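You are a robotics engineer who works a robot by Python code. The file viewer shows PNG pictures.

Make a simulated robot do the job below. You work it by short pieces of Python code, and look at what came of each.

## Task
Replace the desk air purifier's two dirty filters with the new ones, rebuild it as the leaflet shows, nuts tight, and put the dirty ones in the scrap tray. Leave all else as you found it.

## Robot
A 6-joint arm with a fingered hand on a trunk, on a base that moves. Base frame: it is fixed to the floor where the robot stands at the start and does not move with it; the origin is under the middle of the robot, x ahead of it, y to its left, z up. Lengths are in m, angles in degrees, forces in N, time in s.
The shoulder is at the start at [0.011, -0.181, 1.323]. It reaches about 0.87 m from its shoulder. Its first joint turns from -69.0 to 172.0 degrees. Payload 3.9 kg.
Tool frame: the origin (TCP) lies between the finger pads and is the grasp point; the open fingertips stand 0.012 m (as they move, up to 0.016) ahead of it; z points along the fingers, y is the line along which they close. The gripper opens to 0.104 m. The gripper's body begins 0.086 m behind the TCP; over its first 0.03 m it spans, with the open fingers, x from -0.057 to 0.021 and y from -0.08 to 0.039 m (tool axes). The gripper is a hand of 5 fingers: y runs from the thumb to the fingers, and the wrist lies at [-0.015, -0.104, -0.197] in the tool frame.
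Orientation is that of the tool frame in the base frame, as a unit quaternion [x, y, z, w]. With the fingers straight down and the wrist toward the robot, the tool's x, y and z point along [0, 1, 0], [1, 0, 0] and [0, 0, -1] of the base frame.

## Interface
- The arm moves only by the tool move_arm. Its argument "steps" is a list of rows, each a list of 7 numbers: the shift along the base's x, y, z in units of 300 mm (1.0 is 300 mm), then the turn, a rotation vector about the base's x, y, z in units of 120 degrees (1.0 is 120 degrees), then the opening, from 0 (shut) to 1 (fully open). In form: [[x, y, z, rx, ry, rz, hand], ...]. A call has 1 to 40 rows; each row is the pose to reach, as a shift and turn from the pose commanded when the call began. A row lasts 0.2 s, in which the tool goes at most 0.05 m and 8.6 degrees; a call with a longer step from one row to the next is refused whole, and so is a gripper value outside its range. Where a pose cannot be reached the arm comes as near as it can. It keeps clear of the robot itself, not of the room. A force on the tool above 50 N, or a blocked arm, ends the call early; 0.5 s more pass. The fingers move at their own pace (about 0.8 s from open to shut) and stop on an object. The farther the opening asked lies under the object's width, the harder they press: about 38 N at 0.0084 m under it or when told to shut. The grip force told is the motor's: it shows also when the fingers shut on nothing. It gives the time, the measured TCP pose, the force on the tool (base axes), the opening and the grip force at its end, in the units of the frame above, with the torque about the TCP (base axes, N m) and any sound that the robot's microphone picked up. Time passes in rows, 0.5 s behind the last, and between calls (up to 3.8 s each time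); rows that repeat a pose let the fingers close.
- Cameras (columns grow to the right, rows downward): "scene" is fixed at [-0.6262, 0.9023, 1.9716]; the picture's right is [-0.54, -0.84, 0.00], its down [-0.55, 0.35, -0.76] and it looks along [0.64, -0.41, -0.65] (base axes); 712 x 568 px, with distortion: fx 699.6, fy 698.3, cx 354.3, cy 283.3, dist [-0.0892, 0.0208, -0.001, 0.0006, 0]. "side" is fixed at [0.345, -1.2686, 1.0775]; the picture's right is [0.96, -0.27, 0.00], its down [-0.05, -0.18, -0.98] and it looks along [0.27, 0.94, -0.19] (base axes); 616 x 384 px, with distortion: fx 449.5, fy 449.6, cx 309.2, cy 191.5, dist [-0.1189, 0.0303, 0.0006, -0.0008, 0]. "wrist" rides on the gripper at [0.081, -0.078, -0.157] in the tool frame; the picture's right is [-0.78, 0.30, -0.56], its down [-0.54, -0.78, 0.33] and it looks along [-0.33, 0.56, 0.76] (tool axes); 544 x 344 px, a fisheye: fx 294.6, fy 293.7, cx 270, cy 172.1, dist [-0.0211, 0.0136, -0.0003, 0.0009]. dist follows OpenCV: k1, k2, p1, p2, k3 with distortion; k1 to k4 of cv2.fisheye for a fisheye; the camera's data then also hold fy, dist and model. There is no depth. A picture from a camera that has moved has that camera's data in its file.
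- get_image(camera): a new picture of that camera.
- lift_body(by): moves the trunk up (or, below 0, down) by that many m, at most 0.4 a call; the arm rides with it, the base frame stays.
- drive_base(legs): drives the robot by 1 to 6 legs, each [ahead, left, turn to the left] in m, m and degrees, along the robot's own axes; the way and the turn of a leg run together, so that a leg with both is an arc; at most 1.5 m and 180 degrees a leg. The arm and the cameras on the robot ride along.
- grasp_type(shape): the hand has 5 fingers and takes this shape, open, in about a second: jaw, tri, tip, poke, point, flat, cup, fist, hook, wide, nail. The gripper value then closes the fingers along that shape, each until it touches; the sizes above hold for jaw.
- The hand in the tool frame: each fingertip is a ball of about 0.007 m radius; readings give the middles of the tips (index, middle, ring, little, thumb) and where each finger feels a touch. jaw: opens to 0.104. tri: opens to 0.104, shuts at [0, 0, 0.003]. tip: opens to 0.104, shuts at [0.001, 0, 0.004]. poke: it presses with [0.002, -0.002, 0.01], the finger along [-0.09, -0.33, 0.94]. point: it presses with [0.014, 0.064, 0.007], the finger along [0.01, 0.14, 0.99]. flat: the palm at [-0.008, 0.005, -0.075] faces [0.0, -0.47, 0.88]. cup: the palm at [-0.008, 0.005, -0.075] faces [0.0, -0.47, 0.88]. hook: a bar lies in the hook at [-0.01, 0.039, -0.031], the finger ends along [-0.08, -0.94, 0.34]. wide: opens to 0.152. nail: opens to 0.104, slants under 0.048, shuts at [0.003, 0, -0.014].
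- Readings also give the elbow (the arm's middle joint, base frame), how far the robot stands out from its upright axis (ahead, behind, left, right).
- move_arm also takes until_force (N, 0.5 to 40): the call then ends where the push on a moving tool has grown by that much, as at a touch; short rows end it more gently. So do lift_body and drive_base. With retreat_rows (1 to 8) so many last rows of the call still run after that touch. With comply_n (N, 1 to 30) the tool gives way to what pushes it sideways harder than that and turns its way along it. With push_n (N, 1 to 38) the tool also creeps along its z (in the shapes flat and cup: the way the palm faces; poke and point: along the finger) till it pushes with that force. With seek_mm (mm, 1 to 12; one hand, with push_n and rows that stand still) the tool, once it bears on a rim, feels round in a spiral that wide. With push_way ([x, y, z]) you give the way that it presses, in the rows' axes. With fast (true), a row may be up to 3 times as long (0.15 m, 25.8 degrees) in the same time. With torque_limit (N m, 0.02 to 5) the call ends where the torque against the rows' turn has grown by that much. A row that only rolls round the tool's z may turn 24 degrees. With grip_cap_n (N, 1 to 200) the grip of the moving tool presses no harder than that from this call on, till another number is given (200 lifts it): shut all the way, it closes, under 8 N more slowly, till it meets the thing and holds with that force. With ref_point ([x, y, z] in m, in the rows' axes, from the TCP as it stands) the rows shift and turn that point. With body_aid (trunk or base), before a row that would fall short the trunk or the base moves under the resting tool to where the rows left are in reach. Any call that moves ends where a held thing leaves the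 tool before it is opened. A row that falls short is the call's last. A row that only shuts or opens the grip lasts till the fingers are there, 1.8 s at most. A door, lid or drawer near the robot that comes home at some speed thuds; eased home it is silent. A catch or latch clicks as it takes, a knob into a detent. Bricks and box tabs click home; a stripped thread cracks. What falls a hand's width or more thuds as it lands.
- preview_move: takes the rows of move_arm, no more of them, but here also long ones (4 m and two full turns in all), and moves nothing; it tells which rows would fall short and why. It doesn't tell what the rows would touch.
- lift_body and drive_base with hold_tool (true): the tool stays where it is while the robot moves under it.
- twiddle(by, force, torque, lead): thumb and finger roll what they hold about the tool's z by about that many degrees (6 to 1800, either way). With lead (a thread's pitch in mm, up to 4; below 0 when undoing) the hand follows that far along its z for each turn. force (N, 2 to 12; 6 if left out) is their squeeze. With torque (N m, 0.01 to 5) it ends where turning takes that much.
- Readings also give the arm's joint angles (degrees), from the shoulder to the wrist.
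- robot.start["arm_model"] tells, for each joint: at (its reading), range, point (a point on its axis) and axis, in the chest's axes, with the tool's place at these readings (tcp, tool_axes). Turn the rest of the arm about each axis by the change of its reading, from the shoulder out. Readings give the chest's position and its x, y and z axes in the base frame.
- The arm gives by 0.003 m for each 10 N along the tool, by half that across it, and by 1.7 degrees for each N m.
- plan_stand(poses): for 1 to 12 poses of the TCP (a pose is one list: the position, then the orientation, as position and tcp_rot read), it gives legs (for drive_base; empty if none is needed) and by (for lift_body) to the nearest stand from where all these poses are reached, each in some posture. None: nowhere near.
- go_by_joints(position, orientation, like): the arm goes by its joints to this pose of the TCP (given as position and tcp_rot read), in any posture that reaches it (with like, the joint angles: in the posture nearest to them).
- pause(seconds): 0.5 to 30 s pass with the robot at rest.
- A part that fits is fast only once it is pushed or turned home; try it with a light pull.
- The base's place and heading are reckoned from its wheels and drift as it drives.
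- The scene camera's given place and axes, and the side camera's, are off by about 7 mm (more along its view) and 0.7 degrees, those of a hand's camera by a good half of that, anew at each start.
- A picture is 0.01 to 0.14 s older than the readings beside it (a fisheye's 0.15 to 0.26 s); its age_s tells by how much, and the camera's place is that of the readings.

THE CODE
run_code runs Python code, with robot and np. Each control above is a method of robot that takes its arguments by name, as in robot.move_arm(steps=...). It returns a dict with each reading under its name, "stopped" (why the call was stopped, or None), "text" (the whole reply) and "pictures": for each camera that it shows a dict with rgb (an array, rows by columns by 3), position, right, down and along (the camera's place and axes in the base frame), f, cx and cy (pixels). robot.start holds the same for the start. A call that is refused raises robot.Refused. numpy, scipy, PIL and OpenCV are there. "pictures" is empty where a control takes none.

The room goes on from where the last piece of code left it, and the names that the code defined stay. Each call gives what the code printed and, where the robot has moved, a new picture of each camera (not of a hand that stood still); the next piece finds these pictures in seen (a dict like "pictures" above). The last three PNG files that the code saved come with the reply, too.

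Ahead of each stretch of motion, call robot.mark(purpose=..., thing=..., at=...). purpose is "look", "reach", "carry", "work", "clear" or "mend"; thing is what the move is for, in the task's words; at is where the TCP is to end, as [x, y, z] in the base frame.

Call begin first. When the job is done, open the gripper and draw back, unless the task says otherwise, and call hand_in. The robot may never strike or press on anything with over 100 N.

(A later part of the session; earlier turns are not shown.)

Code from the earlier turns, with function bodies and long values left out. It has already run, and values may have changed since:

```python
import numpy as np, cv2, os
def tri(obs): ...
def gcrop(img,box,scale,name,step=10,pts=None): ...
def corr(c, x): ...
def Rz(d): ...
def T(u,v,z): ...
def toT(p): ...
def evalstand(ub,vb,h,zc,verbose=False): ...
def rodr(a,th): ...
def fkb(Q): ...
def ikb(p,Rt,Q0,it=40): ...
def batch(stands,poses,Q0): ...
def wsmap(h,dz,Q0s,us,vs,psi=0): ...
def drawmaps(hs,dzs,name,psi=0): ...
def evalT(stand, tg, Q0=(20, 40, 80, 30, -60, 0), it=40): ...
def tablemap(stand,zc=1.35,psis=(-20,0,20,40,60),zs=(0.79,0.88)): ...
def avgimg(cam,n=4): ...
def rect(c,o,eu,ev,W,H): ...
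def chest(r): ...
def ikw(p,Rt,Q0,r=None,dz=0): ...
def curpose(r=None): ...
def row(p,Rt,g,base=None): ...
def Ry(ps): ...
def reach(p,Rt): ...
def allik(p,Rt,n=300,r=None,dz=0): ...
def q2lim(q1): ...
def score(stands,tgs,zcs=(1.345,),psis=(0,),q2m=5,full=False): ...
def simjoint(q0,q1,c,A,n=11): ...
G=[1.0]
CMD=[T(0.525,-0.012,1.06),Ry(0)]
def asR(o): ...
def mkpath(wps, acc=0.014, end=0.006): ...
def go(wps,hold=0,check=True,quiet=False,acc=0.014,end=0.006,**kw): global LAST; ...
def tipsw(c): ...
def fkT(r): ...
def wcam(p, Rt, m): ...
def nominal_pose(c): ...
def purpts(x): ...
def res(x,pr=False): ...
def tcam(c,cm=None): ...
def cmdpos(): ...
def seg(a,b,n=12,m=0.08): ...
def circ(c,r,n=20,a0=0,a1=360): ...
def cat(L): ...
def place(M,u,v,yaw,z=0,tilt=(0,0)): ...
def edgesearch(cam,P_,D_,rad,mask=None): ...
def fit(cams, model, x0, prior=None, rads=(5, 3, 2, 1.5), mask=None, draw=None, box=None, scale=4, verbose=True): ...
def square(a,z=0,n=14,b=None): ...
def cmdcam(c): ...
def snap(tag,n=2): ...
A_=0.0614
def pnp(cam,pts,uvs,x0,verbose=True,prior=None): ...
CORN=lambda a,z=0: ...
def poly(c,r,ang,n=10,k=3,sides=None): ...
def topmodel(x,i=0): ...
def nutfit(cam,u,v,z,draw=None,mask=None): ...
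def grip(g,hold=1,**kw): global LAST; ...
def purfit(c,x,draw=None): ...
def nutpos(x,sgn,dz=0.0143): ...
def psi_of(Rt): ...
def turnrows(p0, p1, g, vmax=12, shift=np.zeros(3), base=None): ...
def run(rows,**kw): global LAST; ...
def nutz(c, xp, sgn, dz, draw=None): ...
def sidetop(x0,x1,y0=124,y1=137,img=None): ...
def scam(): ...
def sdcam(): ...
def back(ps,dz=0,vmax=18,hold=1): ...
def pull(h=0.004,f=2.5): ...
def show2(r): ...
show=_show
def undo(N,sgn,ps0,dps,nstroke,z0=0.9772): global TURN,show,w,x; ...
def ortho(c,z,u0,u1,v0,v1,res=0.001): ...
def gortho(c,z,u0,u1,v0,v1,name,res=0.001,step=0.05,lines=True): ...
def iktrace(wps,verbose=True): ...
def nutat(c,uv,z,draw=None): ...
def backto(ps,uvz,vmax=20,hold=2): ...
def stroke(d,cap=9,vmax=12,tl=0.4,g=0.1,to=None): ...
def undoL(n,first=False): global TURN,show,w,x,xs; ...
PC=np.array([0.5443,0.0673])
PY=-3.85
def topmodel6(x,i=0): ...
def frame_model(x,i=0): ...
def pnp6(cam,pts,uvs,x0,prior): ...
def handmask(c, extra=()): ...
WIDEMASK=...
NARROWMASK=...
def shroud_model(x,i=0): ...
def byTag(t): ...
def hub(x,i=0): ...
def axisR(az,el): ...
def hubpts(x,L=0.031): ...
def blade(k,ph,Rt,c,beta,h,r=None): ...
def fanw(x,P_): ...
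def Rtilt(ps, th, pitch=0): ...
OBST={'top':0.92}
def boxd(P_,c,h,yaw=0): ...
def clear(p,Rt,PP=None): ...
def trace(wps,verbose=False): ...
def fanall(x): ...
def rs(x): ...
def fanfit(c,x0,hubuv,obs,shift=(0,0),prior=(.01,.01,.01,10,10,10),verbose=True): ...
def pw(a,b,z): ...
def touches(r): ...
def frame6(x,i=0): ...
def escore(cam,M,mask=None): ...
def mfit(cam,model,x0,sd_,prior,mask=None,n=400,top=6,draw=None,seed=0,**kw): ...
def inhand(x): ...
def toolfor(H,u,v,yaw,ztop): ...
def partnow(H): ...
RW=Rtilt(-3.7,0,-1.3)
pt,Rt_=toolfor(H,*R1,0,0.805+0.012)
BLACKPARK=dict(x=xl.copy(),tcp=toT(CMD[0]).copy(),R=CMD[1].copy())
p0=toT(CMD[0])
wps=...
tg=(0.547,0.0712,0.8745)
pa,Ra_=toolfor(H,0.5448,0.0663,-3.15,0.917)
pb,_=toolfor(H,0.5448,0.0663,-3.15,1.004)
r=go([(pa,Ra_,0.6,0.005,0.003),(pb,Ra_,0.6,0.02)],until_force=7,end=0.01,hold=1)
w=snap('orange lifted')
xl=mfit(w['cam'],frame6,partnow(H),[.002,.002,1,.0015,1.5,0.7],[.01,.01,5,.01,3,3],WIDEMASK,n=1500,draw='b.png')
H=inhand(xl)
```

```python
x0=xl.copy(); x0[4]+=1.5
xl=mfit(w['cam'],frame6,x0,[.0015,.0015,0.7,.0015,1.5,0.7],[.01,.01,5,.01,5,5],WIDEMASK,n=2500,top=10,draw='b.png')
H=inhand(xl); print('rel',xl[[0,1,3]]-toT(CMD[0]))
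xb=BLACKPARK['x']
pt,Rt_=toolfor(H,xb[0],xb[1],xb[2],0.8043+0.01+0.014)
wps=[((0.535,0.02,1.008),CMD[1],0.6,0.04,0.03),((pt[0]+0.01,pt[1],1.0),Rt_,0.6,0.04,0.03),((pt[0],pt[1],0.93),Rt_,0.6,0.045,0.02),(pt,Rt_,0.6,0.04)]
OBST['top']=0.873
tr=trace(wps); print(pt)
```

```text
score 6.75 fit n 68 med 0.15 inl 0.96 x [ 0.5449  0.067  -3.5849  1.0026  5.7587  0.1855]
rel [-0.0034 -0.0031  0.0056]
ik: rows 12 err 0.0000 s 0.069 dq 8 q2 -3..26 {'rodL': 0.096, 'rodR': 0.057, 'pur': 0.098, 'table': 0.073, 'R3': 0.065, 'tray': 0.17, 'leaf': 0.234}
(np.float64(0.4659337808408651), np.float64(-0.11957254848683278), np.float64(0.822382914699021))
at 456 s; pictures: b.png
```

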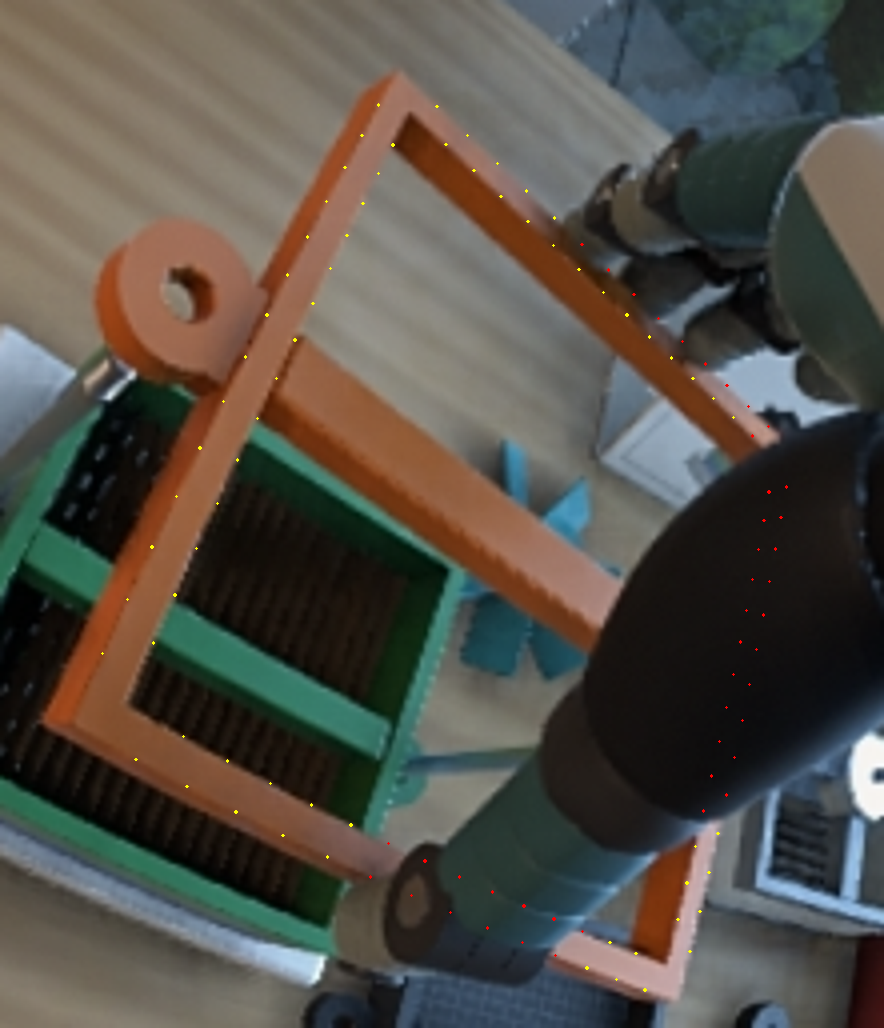

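```python
wps=[((0.545,0.06,1.012),CMD[1],0.6,0.03,0.01),((0.53,0.0,1.012),Rt_,0.6,0.04,0.03),((pt[0]+0.01,pt[1],1.0),Rt_,0.6,0.04,0.03),((pt[0],pt[1],0.93),Rt_,0.6,0.045,0.02),(pt,Rt_,0.6,0.04)]
tr=trace(wps)
r=go(wps,hold=2,end=0.005)
if r and r['stopped'] is None:
    print(touches(r))
    w=snap('orange over')
    xl=mfit(w['cam'],frame6,partnow(H),[.001,.001,0.5,.001,1.5,0.5],[.01,.01,5,.01,3,3],WIDEMASK,n=800,draw='b.png')
    H=inhand(xl)
```

```text
ik: rows 12 err 0.0000 s 0.068 dq 8 q2 -3..26 {'rodL': 0.099, 'rodR': 0.067, 'pur': 0.098, 'table': 0.073, 'R3': 0.065, 'tray': 0.17, 'leaf': 0.234}
TCP(table) [ 0.4658 -0.1186  0.8244] rot [-9.37 -2.73  0.68] {'t': 459.8, 'stopped': None, 'contact_force': [0.1, -0.2, -0.9], 'wrist_torque': [-0.01, 0.03, 0.03], 'gripper_width': 0.1158, 'gripper_force': 11.1, 'joint angles': [-7.4, 15.3, 0.0, 100.4, -15.6, -64.7, 37.1]}
    ['mean force: [-0.18, 0.32, -0.38]', 'touch: [[0.0063, 0.0581, -0.0001], [-0.0095, 0.0598, 0.0027], [-0.0257, 0.056, 0.0059], -, [0.0005, -0.065, -0.0062]]', "joints allow a turn about the tool's z of: [110.0, -150.0]"]
    cmd [ 0.4659 -0.1196  0.8224] rows 14
[('I', [0.5239, -0.1122, 0.8241], 'ball z 0.8233'), ('M', [0.5259, -0.1282, 0.8241], 'ball z 0.8257'), ('R', [0.5225, -0.1448, 0.8234], 'ball z 0.8301'), ('T', [0.4007, -0.1194, 0.8254], 'ball z 0.8229')]
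score 6.82 fit n 72 med 0.14 inl 0.97 x [ 0.4617 -0.1225  1.2015  0.827   1.4133  0.5258]
at 460 s; pictures: scene, wrist, side, b.png
```

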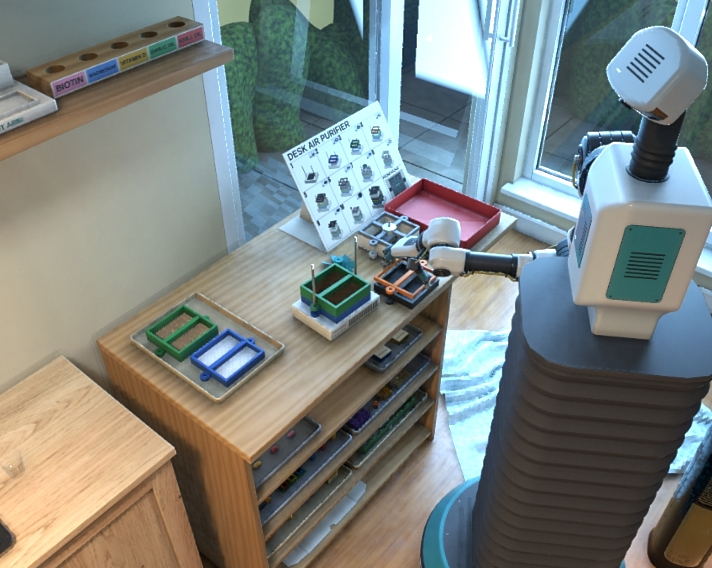

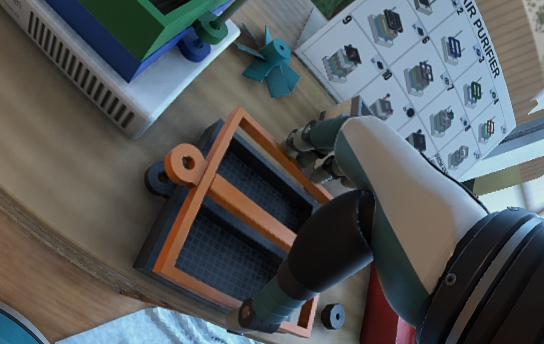

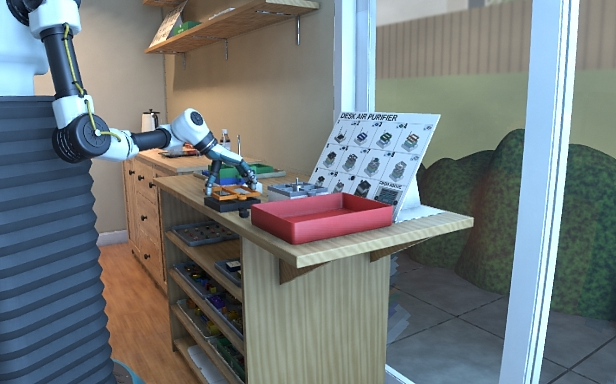

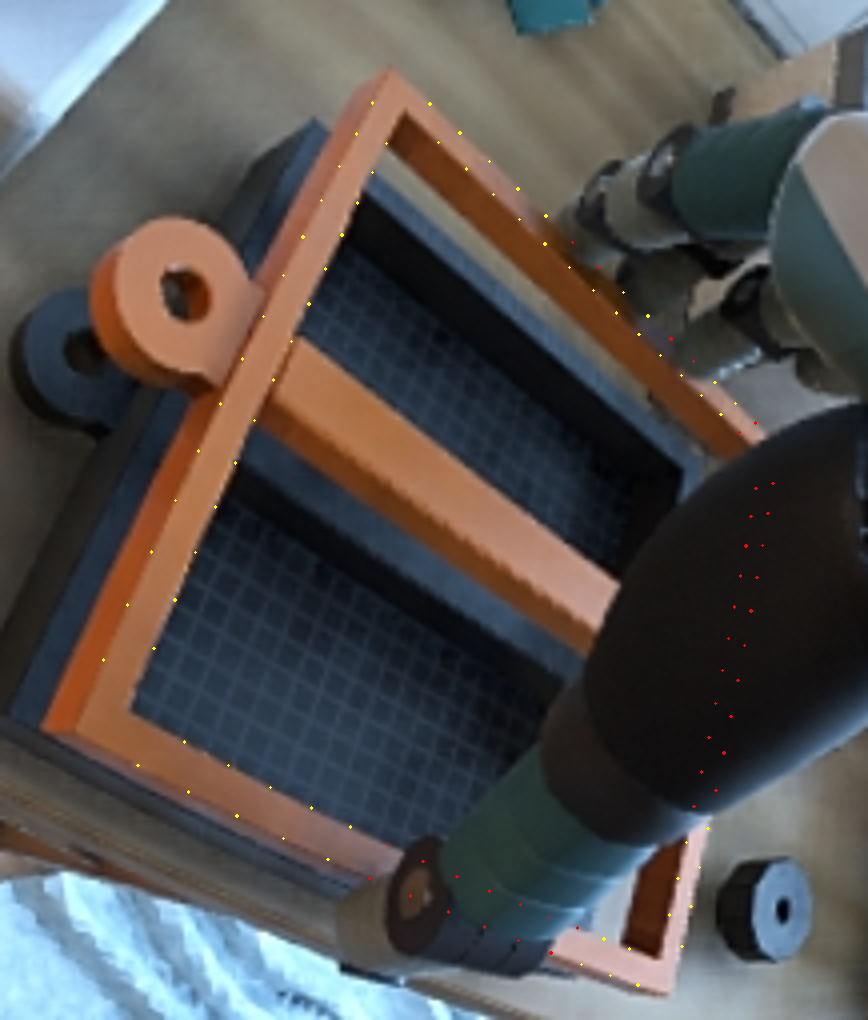

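```python
pt,Rt_=toolfor(H,xb[0],xb[1],xb[2],0.8143)
r=go([((pt[0],pt[1],pt[2]+0.005),Rt_,0.6,0.006),((pt[0],pt[1],pt[2]-0.005),Rt_,0.6,0.002)],until_force=2.5,end=0.002)
w=snap('orange down')
xl=mfit(w['cam'],frame6,partnow(H),[.001,.001,0.5,.001,1,0.5],[.01,.01,5,.01,3,3],WIDEMASK,n=500,draw='b.png')
```

```text
TCP(table) [ 0.4669 -0.1198  0.8097] rot [-10.79  -3.34   0.23] {'t': 461.7, 'stopped': "stopped in row 7: the force on the tool changed by as much as was asked; the commanded pose now lies on the row's line, as far along as the tool got", 'contact_force': [-0.8, -0.3, 1.4], 'wrist_torque': [-0.02, 0.1, -0.03], 'gripper_width': 0.1159, 'gripper_force': 10.9, 'joint angles': [-6.9, 13.9, 0.0, 96.8, -18.9, -62.2, 38.0]}
    ['touch: [[0.0057, 0.0594, -0.0004], [-0.0115, 0.0576, 0.0028], [-0.0262, 0.0563, 0.0061], -, [0.0012, -0.0644, -0.0061]]', "joints allow a turn about the tool's z of: [140.0, -160.0]", "stopped in row 7: the force on the tool changed by as much as was asked; the commanded pose now lies on the row's line, as far along as the tool got"]
    cmd [ 0.4673 -0.1194  0.8091] rows 7
score 6.81 fit n 71 med 0.14 inl 0.96 x [ 0.4629 -0.1219 -0.1912  0.8139  0.1146  0.0503]
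at 462 s; pictures: scene, wrist, side, b.png
```

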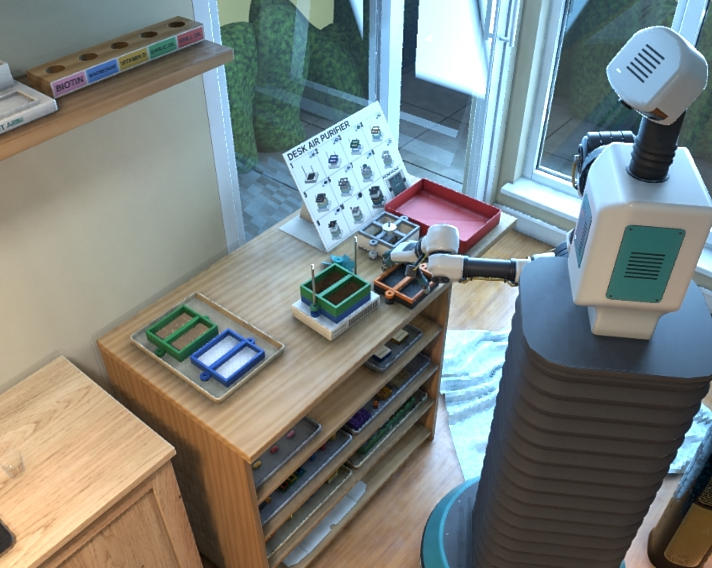

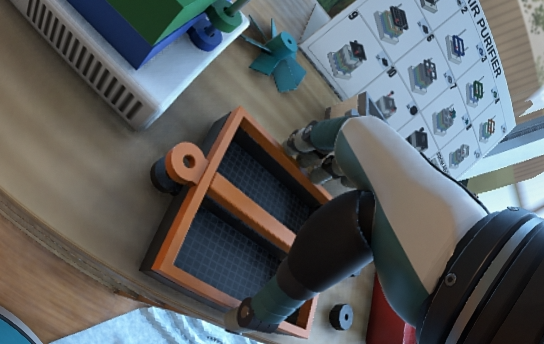

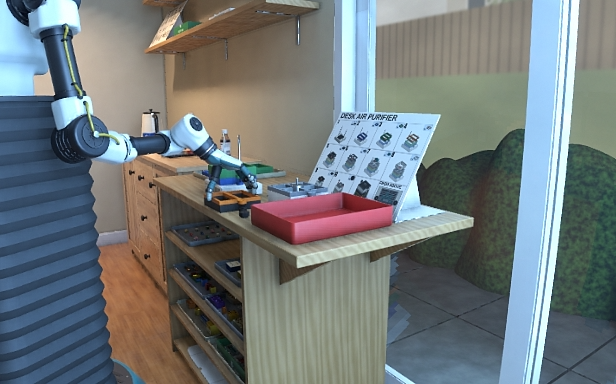

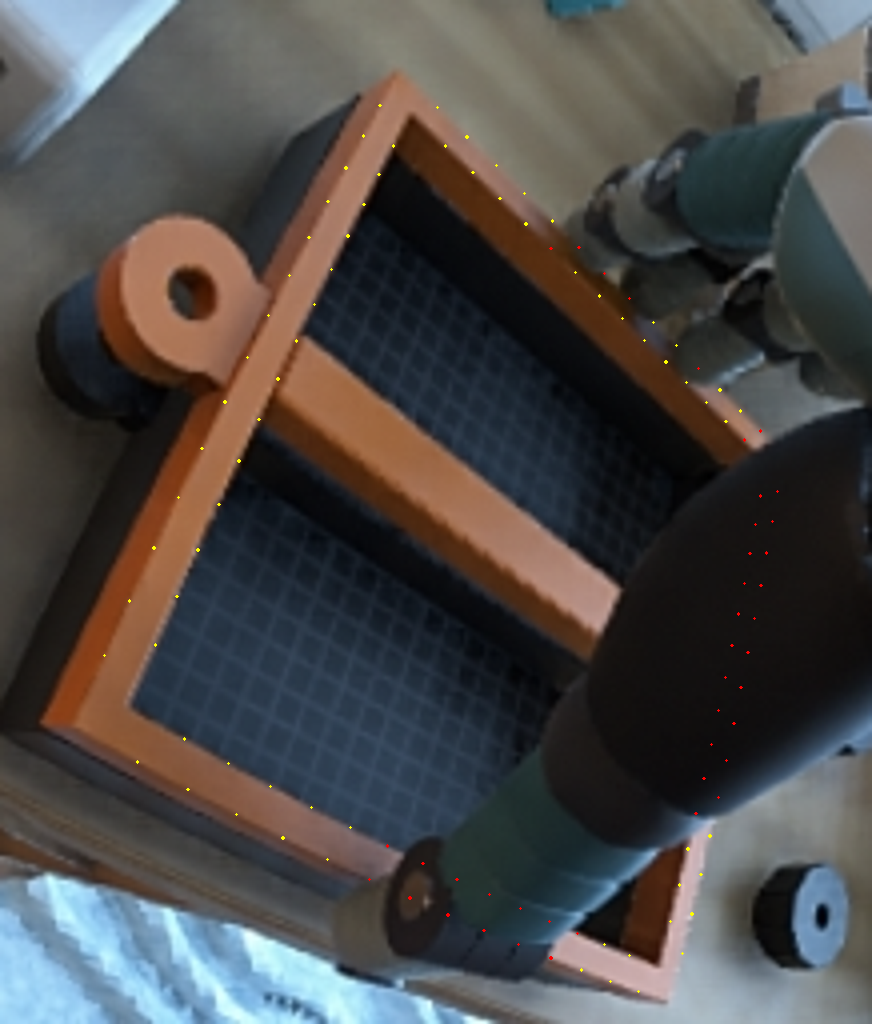

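```python
ORANGEPARK=dict(x=xl.copy(),tcp=toT(CMD[0]).copy(),R=CMD[1].copy())
print(robot.start['arm_model'])
q0=np.array([0,55,80,30,-50,60.])
for u in (0.49,0.53,0.57,0.62):
  for z in (0.81,0.89):
    row=[]
    for ps in (-100,-90,-80,-70,-60,-45,-30,-15,0):
        Q,e,s,PP=ikw(T(u,-0.435,z),Ry(ps),q0); row.append('%4d:%s'%(ps,'%.3f'%s[0] if e[0]<1e-3 else '  x  '))
    print(u,z,' '.join(row))
```

```text
{'at': [-44.25, 129.75, 0.0, 96.71, 79.27, -6.76, 50.76], 'range': [[-66.0, 170.0], [-23.0, 147.0], [0.0, 0.0], [2.0, 144.0], [-164.0, 164.0], [-115.0, 115.0], [-172.0, 172.0]], 'point': [[0.0387, -0.1066, 0.0015], [0.0386, -0.1763, 0.0018], [0.0829, -0.2524, 0.0476], [0.2076, -0.4302, 0.1336], [0.2873, -0.4445, 0.0725], [0.4614, -0.4655, -0.0521], [0.4947, -0.4657, -0.0959]], 'axis': [[0.0, -1.0, 0.0038], [-0.717, 0.0027, 0.6971], [0.0, 0.0, 0.0], [0.536, 0.6415, 0.5488], [0.66, 0.087, -0.7462], [0.6171, -0.6294, 0.4724], [0.605, -0.0044, -0.7962]], 'slides': [False, False, False, False, False, False, False], 'tcp': [0.5666, -0.4516, -0.249], 'tool_axes': [[-0.0006, 1.0, -0.006], [1.0, 0.0006, 0.004], [0.004, -0.006, -1.0]]}
0.49 0.81 -100:0.062  -90:0.068  -80:0.072  -70:0.074  -60:0.073  -45:0.068  -30:0.056  -15:0.038    0:0.024
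0.49 0.89 -100:0.050  -90:0.046  -80:0.036  -70:0.015  -60:  x    -45:  x    -30:  x    -15:  x      0:  x  
0.53 0.81 -100:0.039  -90:0.054  -80:0.063  -70:0.070  -60:0.074  -45:0.073  -30:0.063  -15:0.047    0:0.035
0.53 0.89 -100:0.054  -90:0.057  -80:0.056  -70:0.051  -60:0.043  -45:0.015  -30:  x    -15:  x      0:  x  
0.57 0.81 -100:  x    -90:  x    -80:0.034  -70:0.050  -60:0.059  -45:0.065  -30:0.060  -15:0.048    0:0.038
0.57 0.89 -100:0.038  -90:0.050  -80:0.057  -70:0.060  -60:0.059  -45:0.054  -30:0.043  -15:0.033    0:0.028
0.62 0.81 -100:  x    -90:  x    -80:  x    -70:  x    -60:  x    -45:0.011  -30:0.024  -15:0.013    0:  x  
0.62 0.89 -100:  x    -90:  x    -80:0.018  -70:0.039  -60:0.049  -45:0.056  -30:0.054  -15:0.047    0:0.039
at 462 s; pictures: none, as the robot has not moved
```

```python
for dz in (0.02,0,-0.03,-0.06):
  for u in (0.495,0.625):
    for z in (0.808,0.84,0.868):
        row=[]
        for ps in (-30,-20,-10,0,10):
            Q,e,s,PP=ikw(T(u,-0.435,z),Ry(ps),q0,dz=dz); row.append('%4d:%s'%(ps,'%.3f'%s[0] if e[0]<1e-3 else '  x  '))
        print(dz,u,z,' '.join(row),np.round(Q[0]))
s=scam(); sd=sdcam()
gcrop(s['rgb'],(375,170,515,260),7,'a.png',10)
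gcrop(sd['rgb'],(240,185,405,255),7,'b.png',10)
```

```text
0.02 0.495 0.808  -30:0.063  -20:0.051  -10:0.039    0:0.030   10:0.026 [-28.  62.  69.  78. -17.  -5.]
0.02 0.495 0.84  -30:0.051  -20:0.040  -10:0.030    0:0.023   10:0.017 [-40.  70.  76.  73. -10.  12.]
0.02 0.495 0.868  -30:0.017  -20:0.006  -10:0.005    0:0.000   10:0.006 [-54.  77.  74.  28.   3.  66.]
0.02 0.625 0.808  -30:  x    -20:  x    -10:  x      0:  x     10:  x   [ 21.  49.  30.  74. -39. -39.]
0.02 0.625 0.84  -30:0.026  -20:0.022  -10:0.000    0:  x     10:  x   [ 21.  52.  33.  72. -41. -35.]
0.02 0.625 0.868  -30:0.044  -20:0.040  -10:0.033    0:0.020   10:  x   [ 38.  53.  16.  69. -44. -47.]
0 0.495 0.808  -30:0.058  -20:0.046  -10:0.035    0:0.027   10:0.021 [-35.  67.  73.  75. -13.   5.]
0 0.495 0.84  -30:0.032  -20:0.022  -10:0.015    0:0.011   10:0.009 [-50.  76.  77.  54.  -2.  40.]
0 0.495 0.868  -30:  x    -20:  x    -10:  x      0:  x     10:  x   [-53.  77.  67.  -1.  11.  95.]
0 0.625 0.808  -30:0.000  -20:  x    -10:  x      0:  x     10:  x   [ 21.  51.  32.  73. -40. -36.]
0 0.625 0.84  -30:0.041  -20:0.037  -10:0.029    0:0.009   10:  x   [ 29.  53.  26.  71. -44. -40.]
0 0.625 0.868  -30:0.050  -20:0.046  -10:0.040    0:0.031   10:0.010 [ 28.  56.  29.  70. -46. -37.]
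-0.03 0.495 0.808  -30:0.034  -20:0.025  -10:0.017    0:0.012   10:0.009 [-49.  76.  78.  58.  -3.  35.]
-0.03 0.495 0.84  -30:  x    -20:  x    -10:  x      0:  x     10:  x   [-53.  77.  67.  -1.  11.  96.]
-0.03 0.495 0.868  -30:  x    -20:  x    -10:  x      0:  x     10:  x   [-57.  82.  65.   3.  14.  98.]
-0.03 0.625 0.808  -30:0.040  -20:0.036  -10:0.028    0:0.001   10:  x   [ 27.  53.  27.  71. -44. -39.]
-0.03 0.625 0.84  -30:0.050  -20:0.047  -10:0.040    0:0.032   10:0.013 [ 26.  56.  31.  70. -46. -35.]
-0.03 0.625 0.868  -30:0.053  -20:0.049  -10:0.044    0:0.038   10:0.029 [ 16.  60.  44.  72. -46. -24.]
-0.06 0.495 0.808  -30:  x    -20:  x    -10:  x      0:  x     10:  x   [-53.  77.  67.  -1.  11.  95.]
-0.06 0.495 0.84  -30:  x    -20:  x    -10:  x      0:  x     10:  x   [-55.  81.  63.  -6.  16. 106.]
-0.06 0.495 0.868  -30:  x    -20:  x    -10:  x      0:  x     10:  x   [-56.  99.  58. 164. -25. -63.]
-0.06 0.625 0.808  -30:0.050  -20:0.046  -10:0.040    0:0.031   10:0.010 [ 28.  56.  29.  70. -46. -37.]
-0.06 0.625 0.84  -30:0.053  -20:0.049  -10:0.044    0:0.038   10:0.030 [ 15.  61.  45.  72. -46. -23.]
-0.06 0.625 0.868  -30:0.050  -20:0.046  -10:0.042    0:0.038   10:0.033 [  9.  65.  52.  75. -46. -17.]
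at 462 s; pictures: a.png, b.png
```

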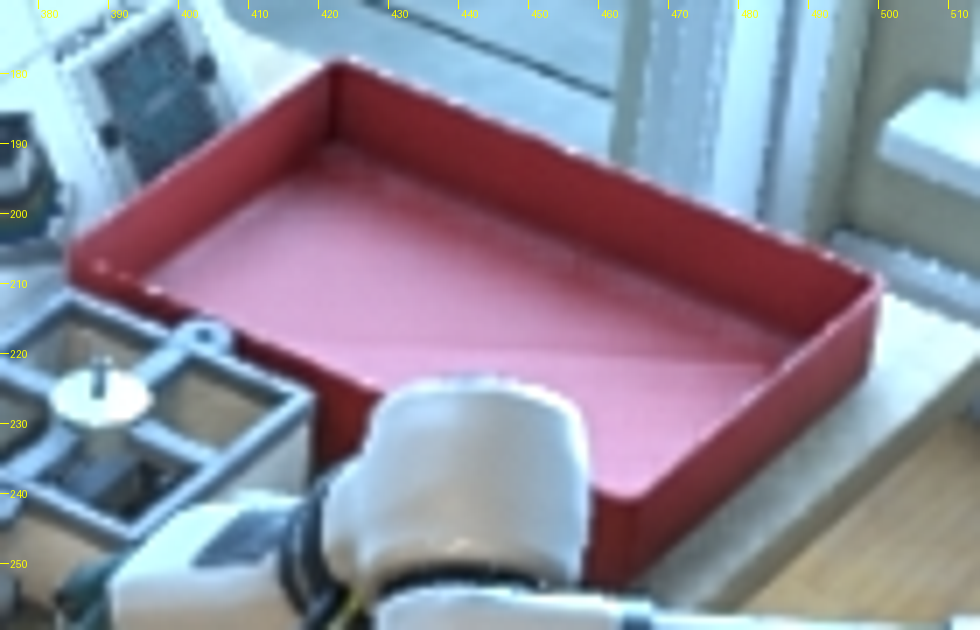

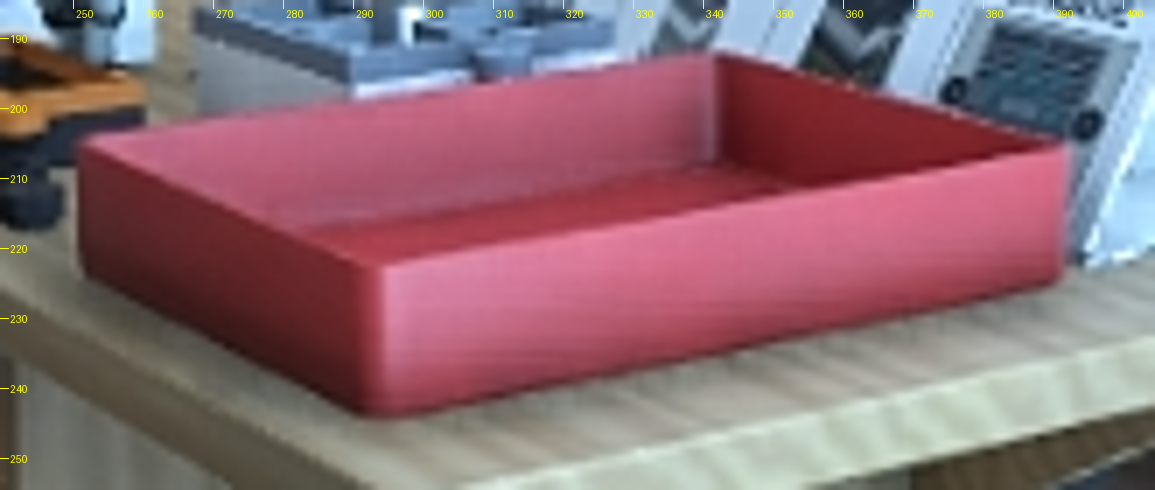

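```python
ps_=[(383.0,206.0),(422.7,177.3),(501.3,209.8),(464,241.5)]; pd_=[(342,191.6),(393.2,205.2),(292.5,223),(249.8,204.6)]
for a,b in zip(ps_,pd_):
    p,e=tri([(s,a),(sd,b)]); print(toT(p).round(4),e)
def traym(x,i=0): return place(square(x[4],0,20,x[5]),x[0],x[1],x[2],x[3])
xt=fit([s,sd],traym,[0.56,-0.436,0,0.832,0.14,0.099],prior=[.01,.01,3,.005,.01,.01],rads=(2,1.5,1.2),draw='a.png',scale=6)
xt=fit([sd,s],traym,xt,prior=[.01,.01,3,.005,.01,.01],rads=(1.2,),draw='b.png',scale=6)
```

```text
[ 0.702  -0.334   0.8302] [array([0.2, 0.5]), array([ 0.4, -0.5])]
[ 0.7027 -0.5386  0.8313] [array([0.2, 1. ]), array([ 0.8, -1.1])]
[ 0.4188 -0.5372  0.8308] [array([0.6, 1.5]), array([ 1.5, -1.7])]
[ 0.4192 -0.3344  0.8309] [array([0.6, 1.3]), array([ 1.1, -1.1])]
fit n 147 med 0.16 inl 0.88 x [ 0.5632 -0.4406 -0.0248  0.83    0.1409  0.1019]
fit n 147 med 0.16 inl 0.88 x [ 0.5632 -0.4406 -0.0483  0.83    0.1409  0.1019]
at 462 s; pictures: a.png, b.png
```

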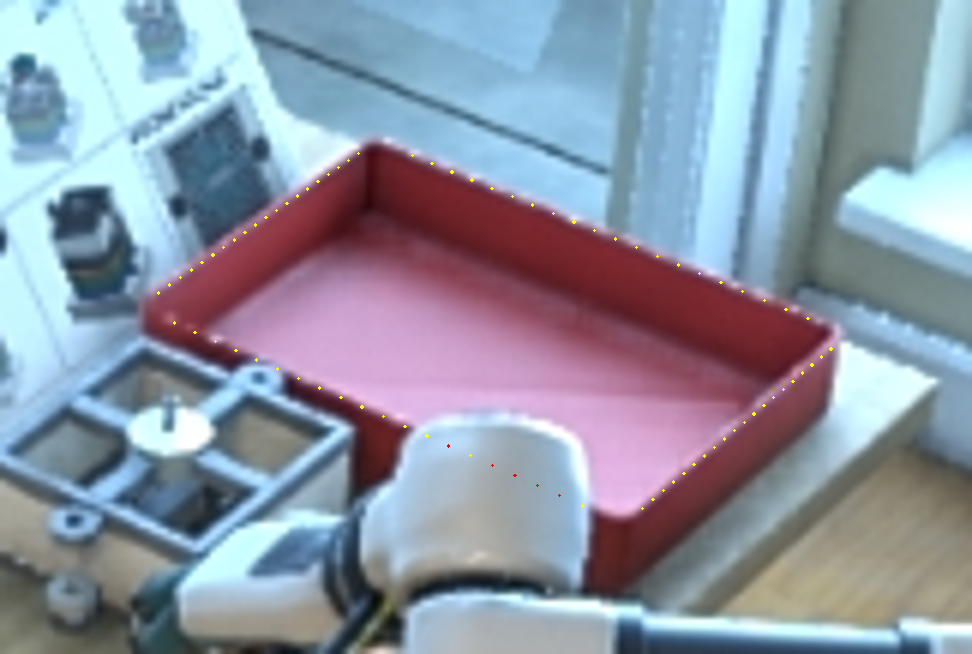

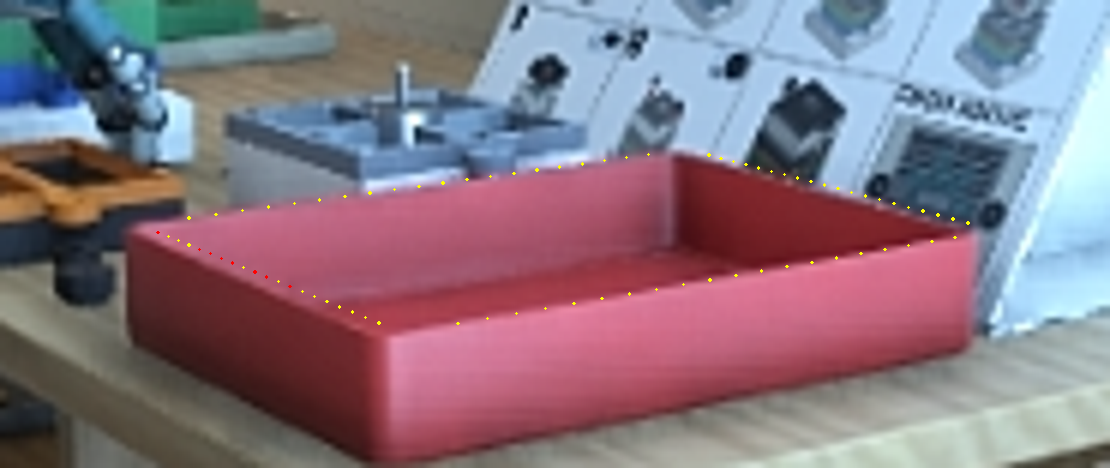

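```python
p0=toT(CMD[0]); Rn=CMD[1].copy()
robot.mark(purpose='clear',thing='orange gasket',at=list(T(p0[0],p0[1],p0[2]+0.04)))
r=grip(0.97,1)
OBST['top']=0.873
wps=[((p0[0],p0[1]-0.003,0.93),Rtilt(0,4,-1),0.97,0.045,0.04),((0.50,-0.07,0.985),PY,0.95,0.045,0.04),((0.545,0.06,0.985),PY,0.9,0.045,0.03),((0.545,0.069,0.925),PY,0.9,0.03)]
trace(wps)
robot.mark(purpose='reach',thing='dirty green filter',at=list(T(0.545,0.069,0.87)))
r=go(wps,hold=0,end=0.005)
if r and r['stopped'] is None:
    r=robot.grasp_type(shape='tri'); LAST=r; G[0]=1.0; show(r)
    w=snap('above green')
    def barframe(x,i=0): return place(cat([square(A_),square(0.0557),seg((x[4],0.05,0),(x[4],-0.05,0),14),seg((-x[4],0.05,0),(-x[4],-0.05,0),14)]),x[0],x[1],x[2],x[3])
    xk=mfit(w['cam'],barframe,[*PC,PY,0.872,0.0055],[.001,.001,0.5,.001,0.0005],[.01,.01,5,.01,.003],WIDEMASK,draw='b.png')
```

```text
TCP(table) [ 0.467  -0.1202  0.8103] rot [-10.79  -3.34   0.23] {'t': 463.0, 'stopped': None, 'contact_force': [-0.9, -0.4, -0.6], 'wrist_torque': [0.01, 0.04, -0.02], 'gripper_width': 0.147, 'gripper_force': 0.1, 'joint angles': [-7.0, 13.8, 0.0, 96.7, -19.1, -62.0, 38.1]}
    ['mean force: [-0.21, -0.1, 1.28]', "joints allow a turn about the tool's z of: [140.0, -160.0]"]
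   tips [[0.006, 0.0808, -0.0124], [-0.0117, 0.0806, -0.0111], [-0.0272, 0.081, -0.0152], [-0.0438, 0.0732, -0.0338], [0.0005, -0.0824, -0.0137]]
ik: rows 11 err 0.0000 s 0.077 dq 9 q2 -2..27 {'rodL': 0.051, 'rodR': 0.013, 'pur': 0.08, 'table': 0.075, 'R3': 0.065, 'tray': 0.17, 'leaf': 0.234}
TCP(table) [0.5464 0.0679 0.9239] rot [-0.07  0.09 -3.79] {'t': 466.2, 'stopped': None, 'contact_force': [0.0, -0.5, 0.0], 'wrist_torque': [0.01, -0.02, 0.01], 'gripper_width': 0.1367, 'gripper_force': 0.1, 'joint angles': [24.6, -2.2, 0.0, 84.1, -23.3, -78.0, 34.5]}
    ["joints allow a turn about the tool's z of: [90.0, -130.0]"]
    cmd [0.545 0.069 0.925] rows 11
TCP(table) [0.5465 0.0677 0.9246] rot [-0.07  0.09 -3.79] {'t': 467.1, 'stopped': None, 'contact_force': [0.3, -0.4, 0.0], 'wrist_torque': [-0.01, 0.0, 0.01], 'gripper_width': 0.1, 'gripper_force': 0.1, 'joint angles': [24.6, -2.2, 0.0, 84.3, -23.3, -78.1, 34.5]}
score 6.78 fit n 93 med 0.12 inl 0.89 x [ 0.5424  0.0674 -3.6521  0.8733  0.0049]
at 467 s; pictures: scene, wrist, side, b.png
```

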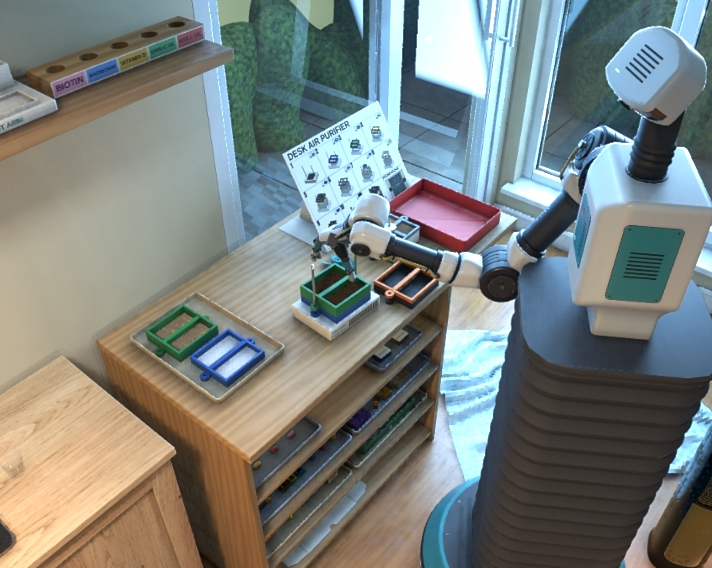

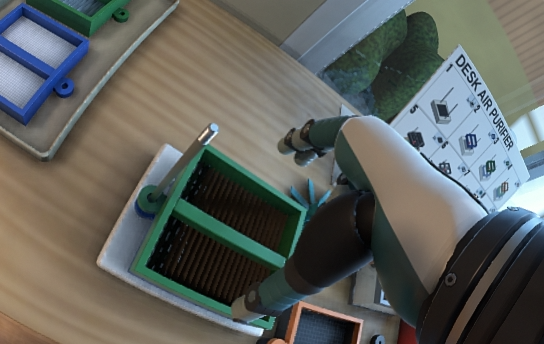

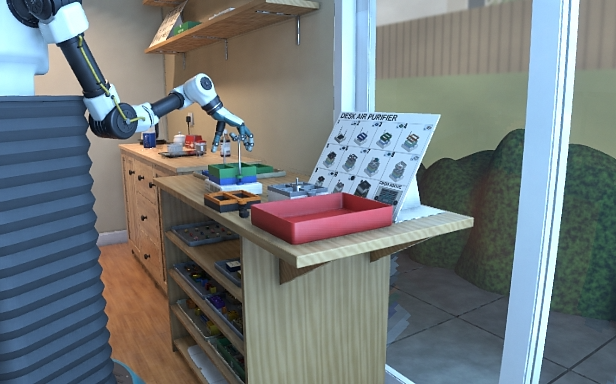

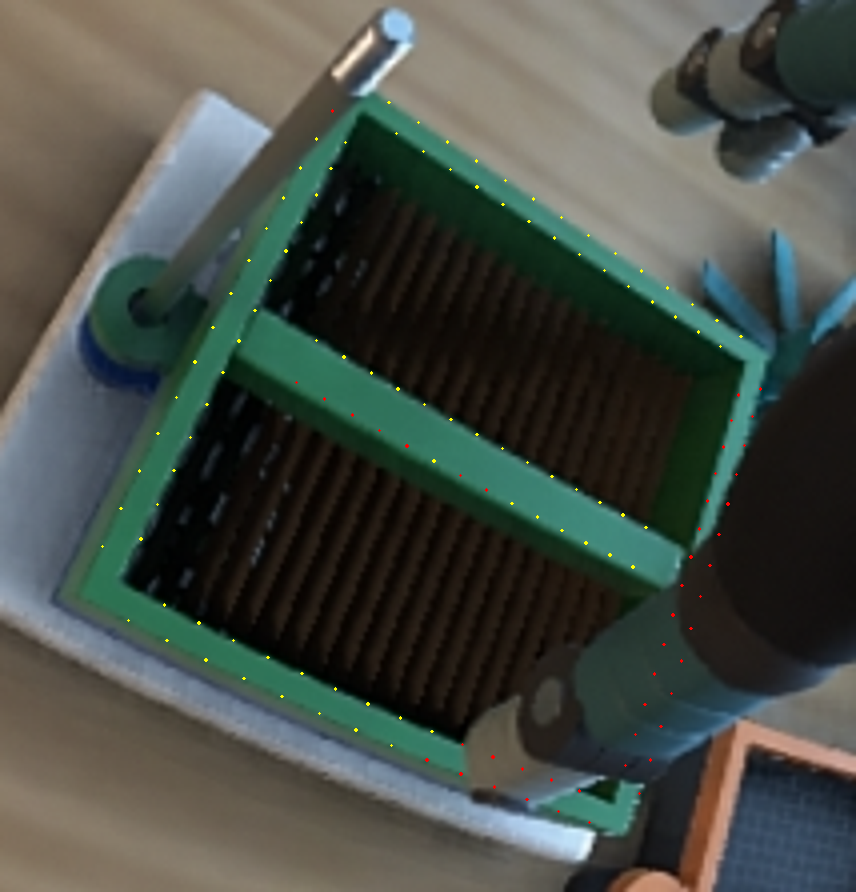

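```python
tg=(0.5438,0.0685,0.869); RP=Ry(-3.7)
r=go([((tg[0],tg[1],0.895),RP,0.4,0.012,0.005),(tg,RP,0.3,0.012)],hold=0,end=0.004)
if r['stopped'] is None:
    print(r['fingertips'])
    r=grip(0.0,2,grip_cap_n=14); print(touches(r))
    w=snap('green gripped')
    xk2=mfit(w['cam'],barframe,xk,[.001,.001,0.5,.001,0.0],[.01,.01,5,.01,.001],WIDEMASK,draw='b.png')
```

```text
TCP(table) [0.5441 0.0684 0.8703] rot [-0.07  0.09 -3.79] {'t': 468.7, 'stopped': None, 'contact_force': [1.0, -1.2, 0.2], 'wrist_torque': [0.01, -0.01, 0.01], 'gripper_width': 0.0328, 'gripper_force': 1.6, 'joint angles': [22.1, -2.1, 0.0, 77.3, -24.3, -69.3, 38.3]}
    ["joints allow a turn about the tool's z of: [80.0, -120.0]"]
    cmd [0.5438 0.0685 0.869 ] rows 5
[[0.0089, 0.0208, 0.0036], [-0.0089, 0.0219, 0.004], [-0.026, -0.006, -0.0562], [-0.0353, -0.0075, -0.0624], [0.0003, -0.0243, 0.0032]]
TCP(table) [0.5435 0.0675 0.8696] rot [-0.07  0.09 -3.79] {'t': 471.0, 'stopped': None, 'contact_force': [0.6, 0.2, -1.3], 'wrist_torque': [0.0, -0.03, 0.03], 'gripper_width': 0.008, 'gripper_force': 13.5, 'joint angles': [22.0, -2.2, 0.0, 77.2, -24.4, -69.2, 38.4]}
    ['mean force: [0.19, 0.31, 0.14]', 'touch: [[0.0081, 0.0071, 0.0035], [-0.0086, 0.0072, 0.0039], -, -, [-0.0002, -0.0045, 0.0028]]', "joints allow a turn about the tool's z of: [80.0, -120.0]"]
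   tips [[0.0076, 0.0107, 0.0036], [-0.0088, 0.0116, 0.0044], [-0.025, -0.0069, -0.062], [-0.036, -0.0082, -0.0684], [0.0001, -0.0097, 0.0027]]
[('I', [0.5514, 0.0761, 0.8655], 'ball z 0.8654'), ('M', [0.5504, 0.0595, 0.8651], 'ball z 0.8646'), ('T', [0.5393, 0.0686, 0.8662], 'ball z 0.8663')]
score 6.19 fit n 71 med 0.16 inl 0.9 x [ 0.5439  0.066  -3.4914  0.8723  0.0045]
at 471 s; pictures: scene, wrist, side, b.png
```

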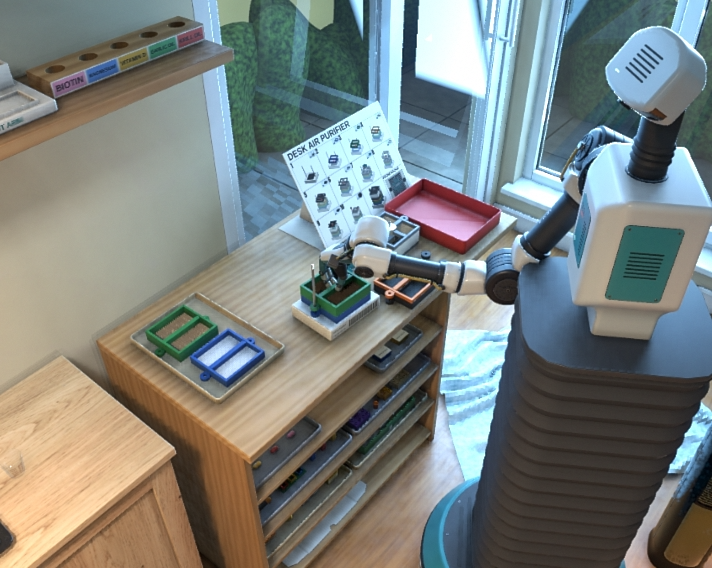

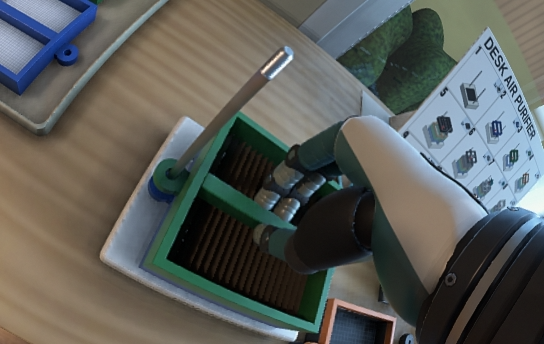

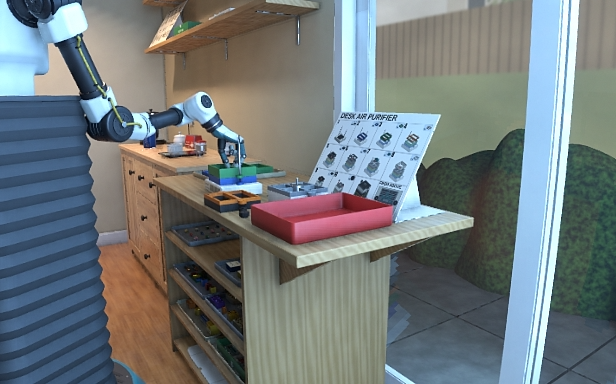

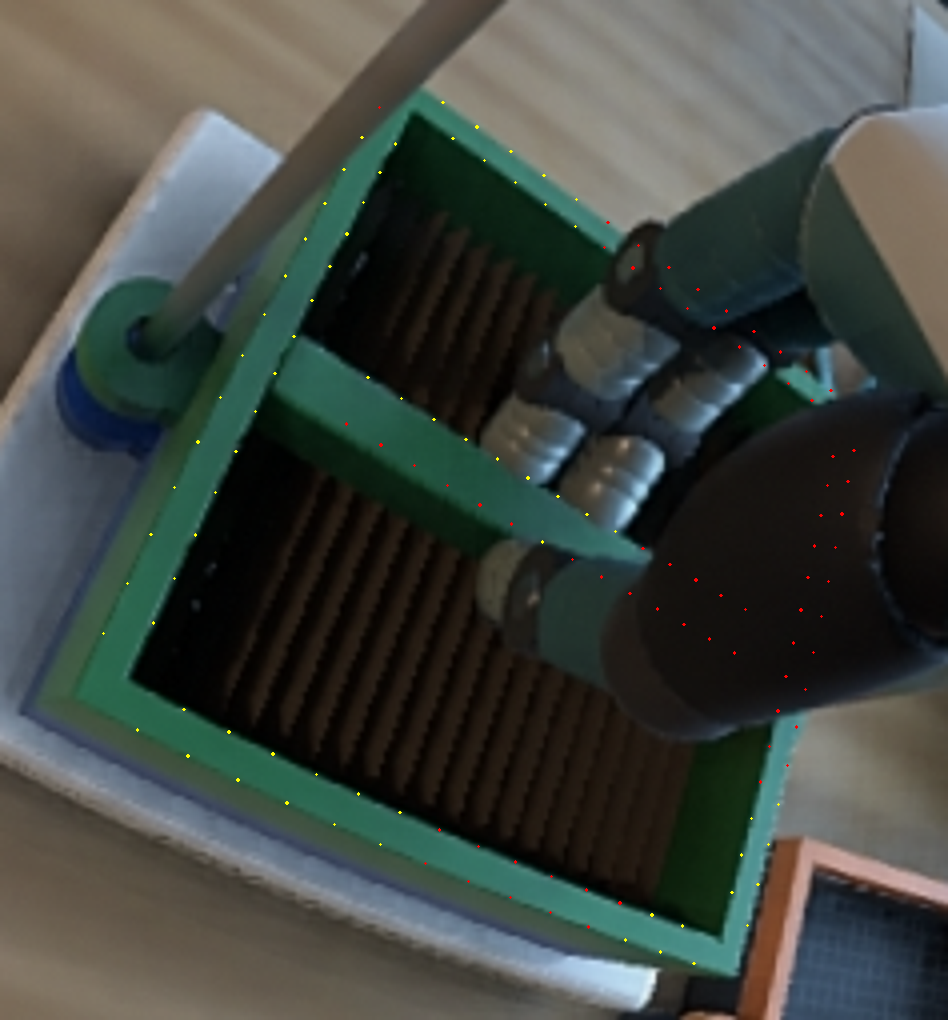

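```python
robot.mark(purpose='carry',thing='dirty green filter',at=list(T(0.497,-0.437,0.813)))
r=go([((tg[0],tg[1],1.017),RP,0.0,0.02)],until_force=6,end=0.01,hold=1)
print(touches(r))
w=snap('green lifted')
x0=np.array([0.544,0.066,-3.6,toT(CMD[0])[2]+0.003,0,0])
xl=mfit(w['cam'],frame6,x0,[.002,.002,1,.001,1.5,2.5],[.01,.01,5,.01,5,5],NARROWMASK,n=1500,draw='b.png')
H=inhand(xl); print('rel',xl[[0,1,3]]-toT(CMD[0]))
wps=[((0.56,-0.12,1.018),-10,0.0,0.04,0.05),((0.575,-0.30,0.935),-20,0,0.04,0.05),((0.57,-0.437,0.89),-12,0,0.035,0.02),((0.565,-0.437,0.868),-5,0,0.02)]
tr=trace(wps,True)
```

```text
TCP(table) [0.5449 0.0693 1.0166] rot [-0.07  0.09 -3.79] {'t': 477.4, 'stopped': None, 'contact_force': [0.0, 0.7, -1.4], 'wrist_torque': [0.0, -0.02, 0.05], 'gripper_width': 0.008, 'gripper_force': 14.4, 'joint angles': [31.2, -2.9, 0.0, 92.8, -23.5, -92.0, 28.8]}
    ['touch: [[0.0078, 0.0067, 0.0043], [-0.0073, 0.0072, 0.0041], -, -, [-0.0003, -0.0047, 0.0035]]', "joints allow a turn about the tool's z of: [70.0, -120.0]"]
    cmd [0.5438 0.0685 1.017 ] rows 9
[('I', [0.551, 0.0759, 1.0127], 'ball z 1.0134'), ('M', [0.5505, 0.0608, 1.0129], 'ball z 1.0133'), ('T', [0.5391, 0.0685, 1.0135], 'ball z 1.0143')]
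score 6.61 fit n 73 med 0.12 inl 0.99 x [ 0.5439  0.0663 -3.5469  1.0206  0.3313  1.121 ]
rel [ 0.0001 -0.0022  0.0036]
[0.545 0.054 1.017] [ 30.   0.  95. -21. -93.  29.] 0.123 rodR 0.069
[0.547 0.026 1.017] [ 28.   4.  97. -17. -94.  30.] 0.118 rodR 0.069
[ 0.551 -0.013  1.017] [ 25.  11. 101. -11. -95.  32.] 0.109 rodR 0.081
[ 0.554 -0.052  1.018] [ 22.  18. 104.  -4. -96.  36.] 0.099 rodR 0.09
[ 0.557 -0.091  1.017] [ 18.  26. 106.   3. -95.  40.] 0.087 rodR 0.108
[ 0.561 -0.129  1.01 ] [ 13.  35. 107.  10. -92.  46.] 0.077 rodR 0.129
[ 0.564 -0.166  0.997] [  7.  43. 106.  16. -86.  52.] 0.068 rodR 0.151
[ 0.567 -0.202  0.98 ] [  1.  50. 104.  20. -80.  57.] 0.06 rodR 0.157
[ 0.57  -0.237  0.964] [ -5.  56. 102.  23. -73.  63.] 0.053 R3 0.16
[ 0.573 -0.273  0.948] [-10.  61.  98.  26. -65.  66.] 0.047 R3 0.144
[ 0.574 -0.308  0.934] [-16.  66.  94.  29. -57.  69.] 0.04 tray 0.13
[ 0.573 -0.341  0.922] [-23.  70.  90.  32. -48.  71.] 0.032 tray 0.118
[ 0.572 -0.374  0.911] [-28.  74.  85.  36. -39.  70.] 0.025 tray 0.107
[ 0.571 -0.406  0.9  ] [-30.  74.  80.  40. -32.  63.] 0.026 tray 0.096
[ 0.569 -0.434  0.887] [-27.  71.  74.  48. -28.  49.] 0.032 tray 0.083
[ 0.567 -0.437  0.875] [-24.  69.  72.  53. -27.  38.] 0.035 tray 0.071
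[ 0.565 -0.437  0.868] [-23.  68.  70.  56. -27.  32.] 0.036 tray 0.064
ik: rows 17 err 0.0000 s 0.025 dq 14 q2 0..74 {'rodL': 0.113, 'rodR': 0.069, 'pur': 0.172, 'table': 0.112, 'R3': 0.135, 'tray': 0.064, 'leaf': 0.168}
at 477 s; pictures: scene, wrist, side, b.png
```

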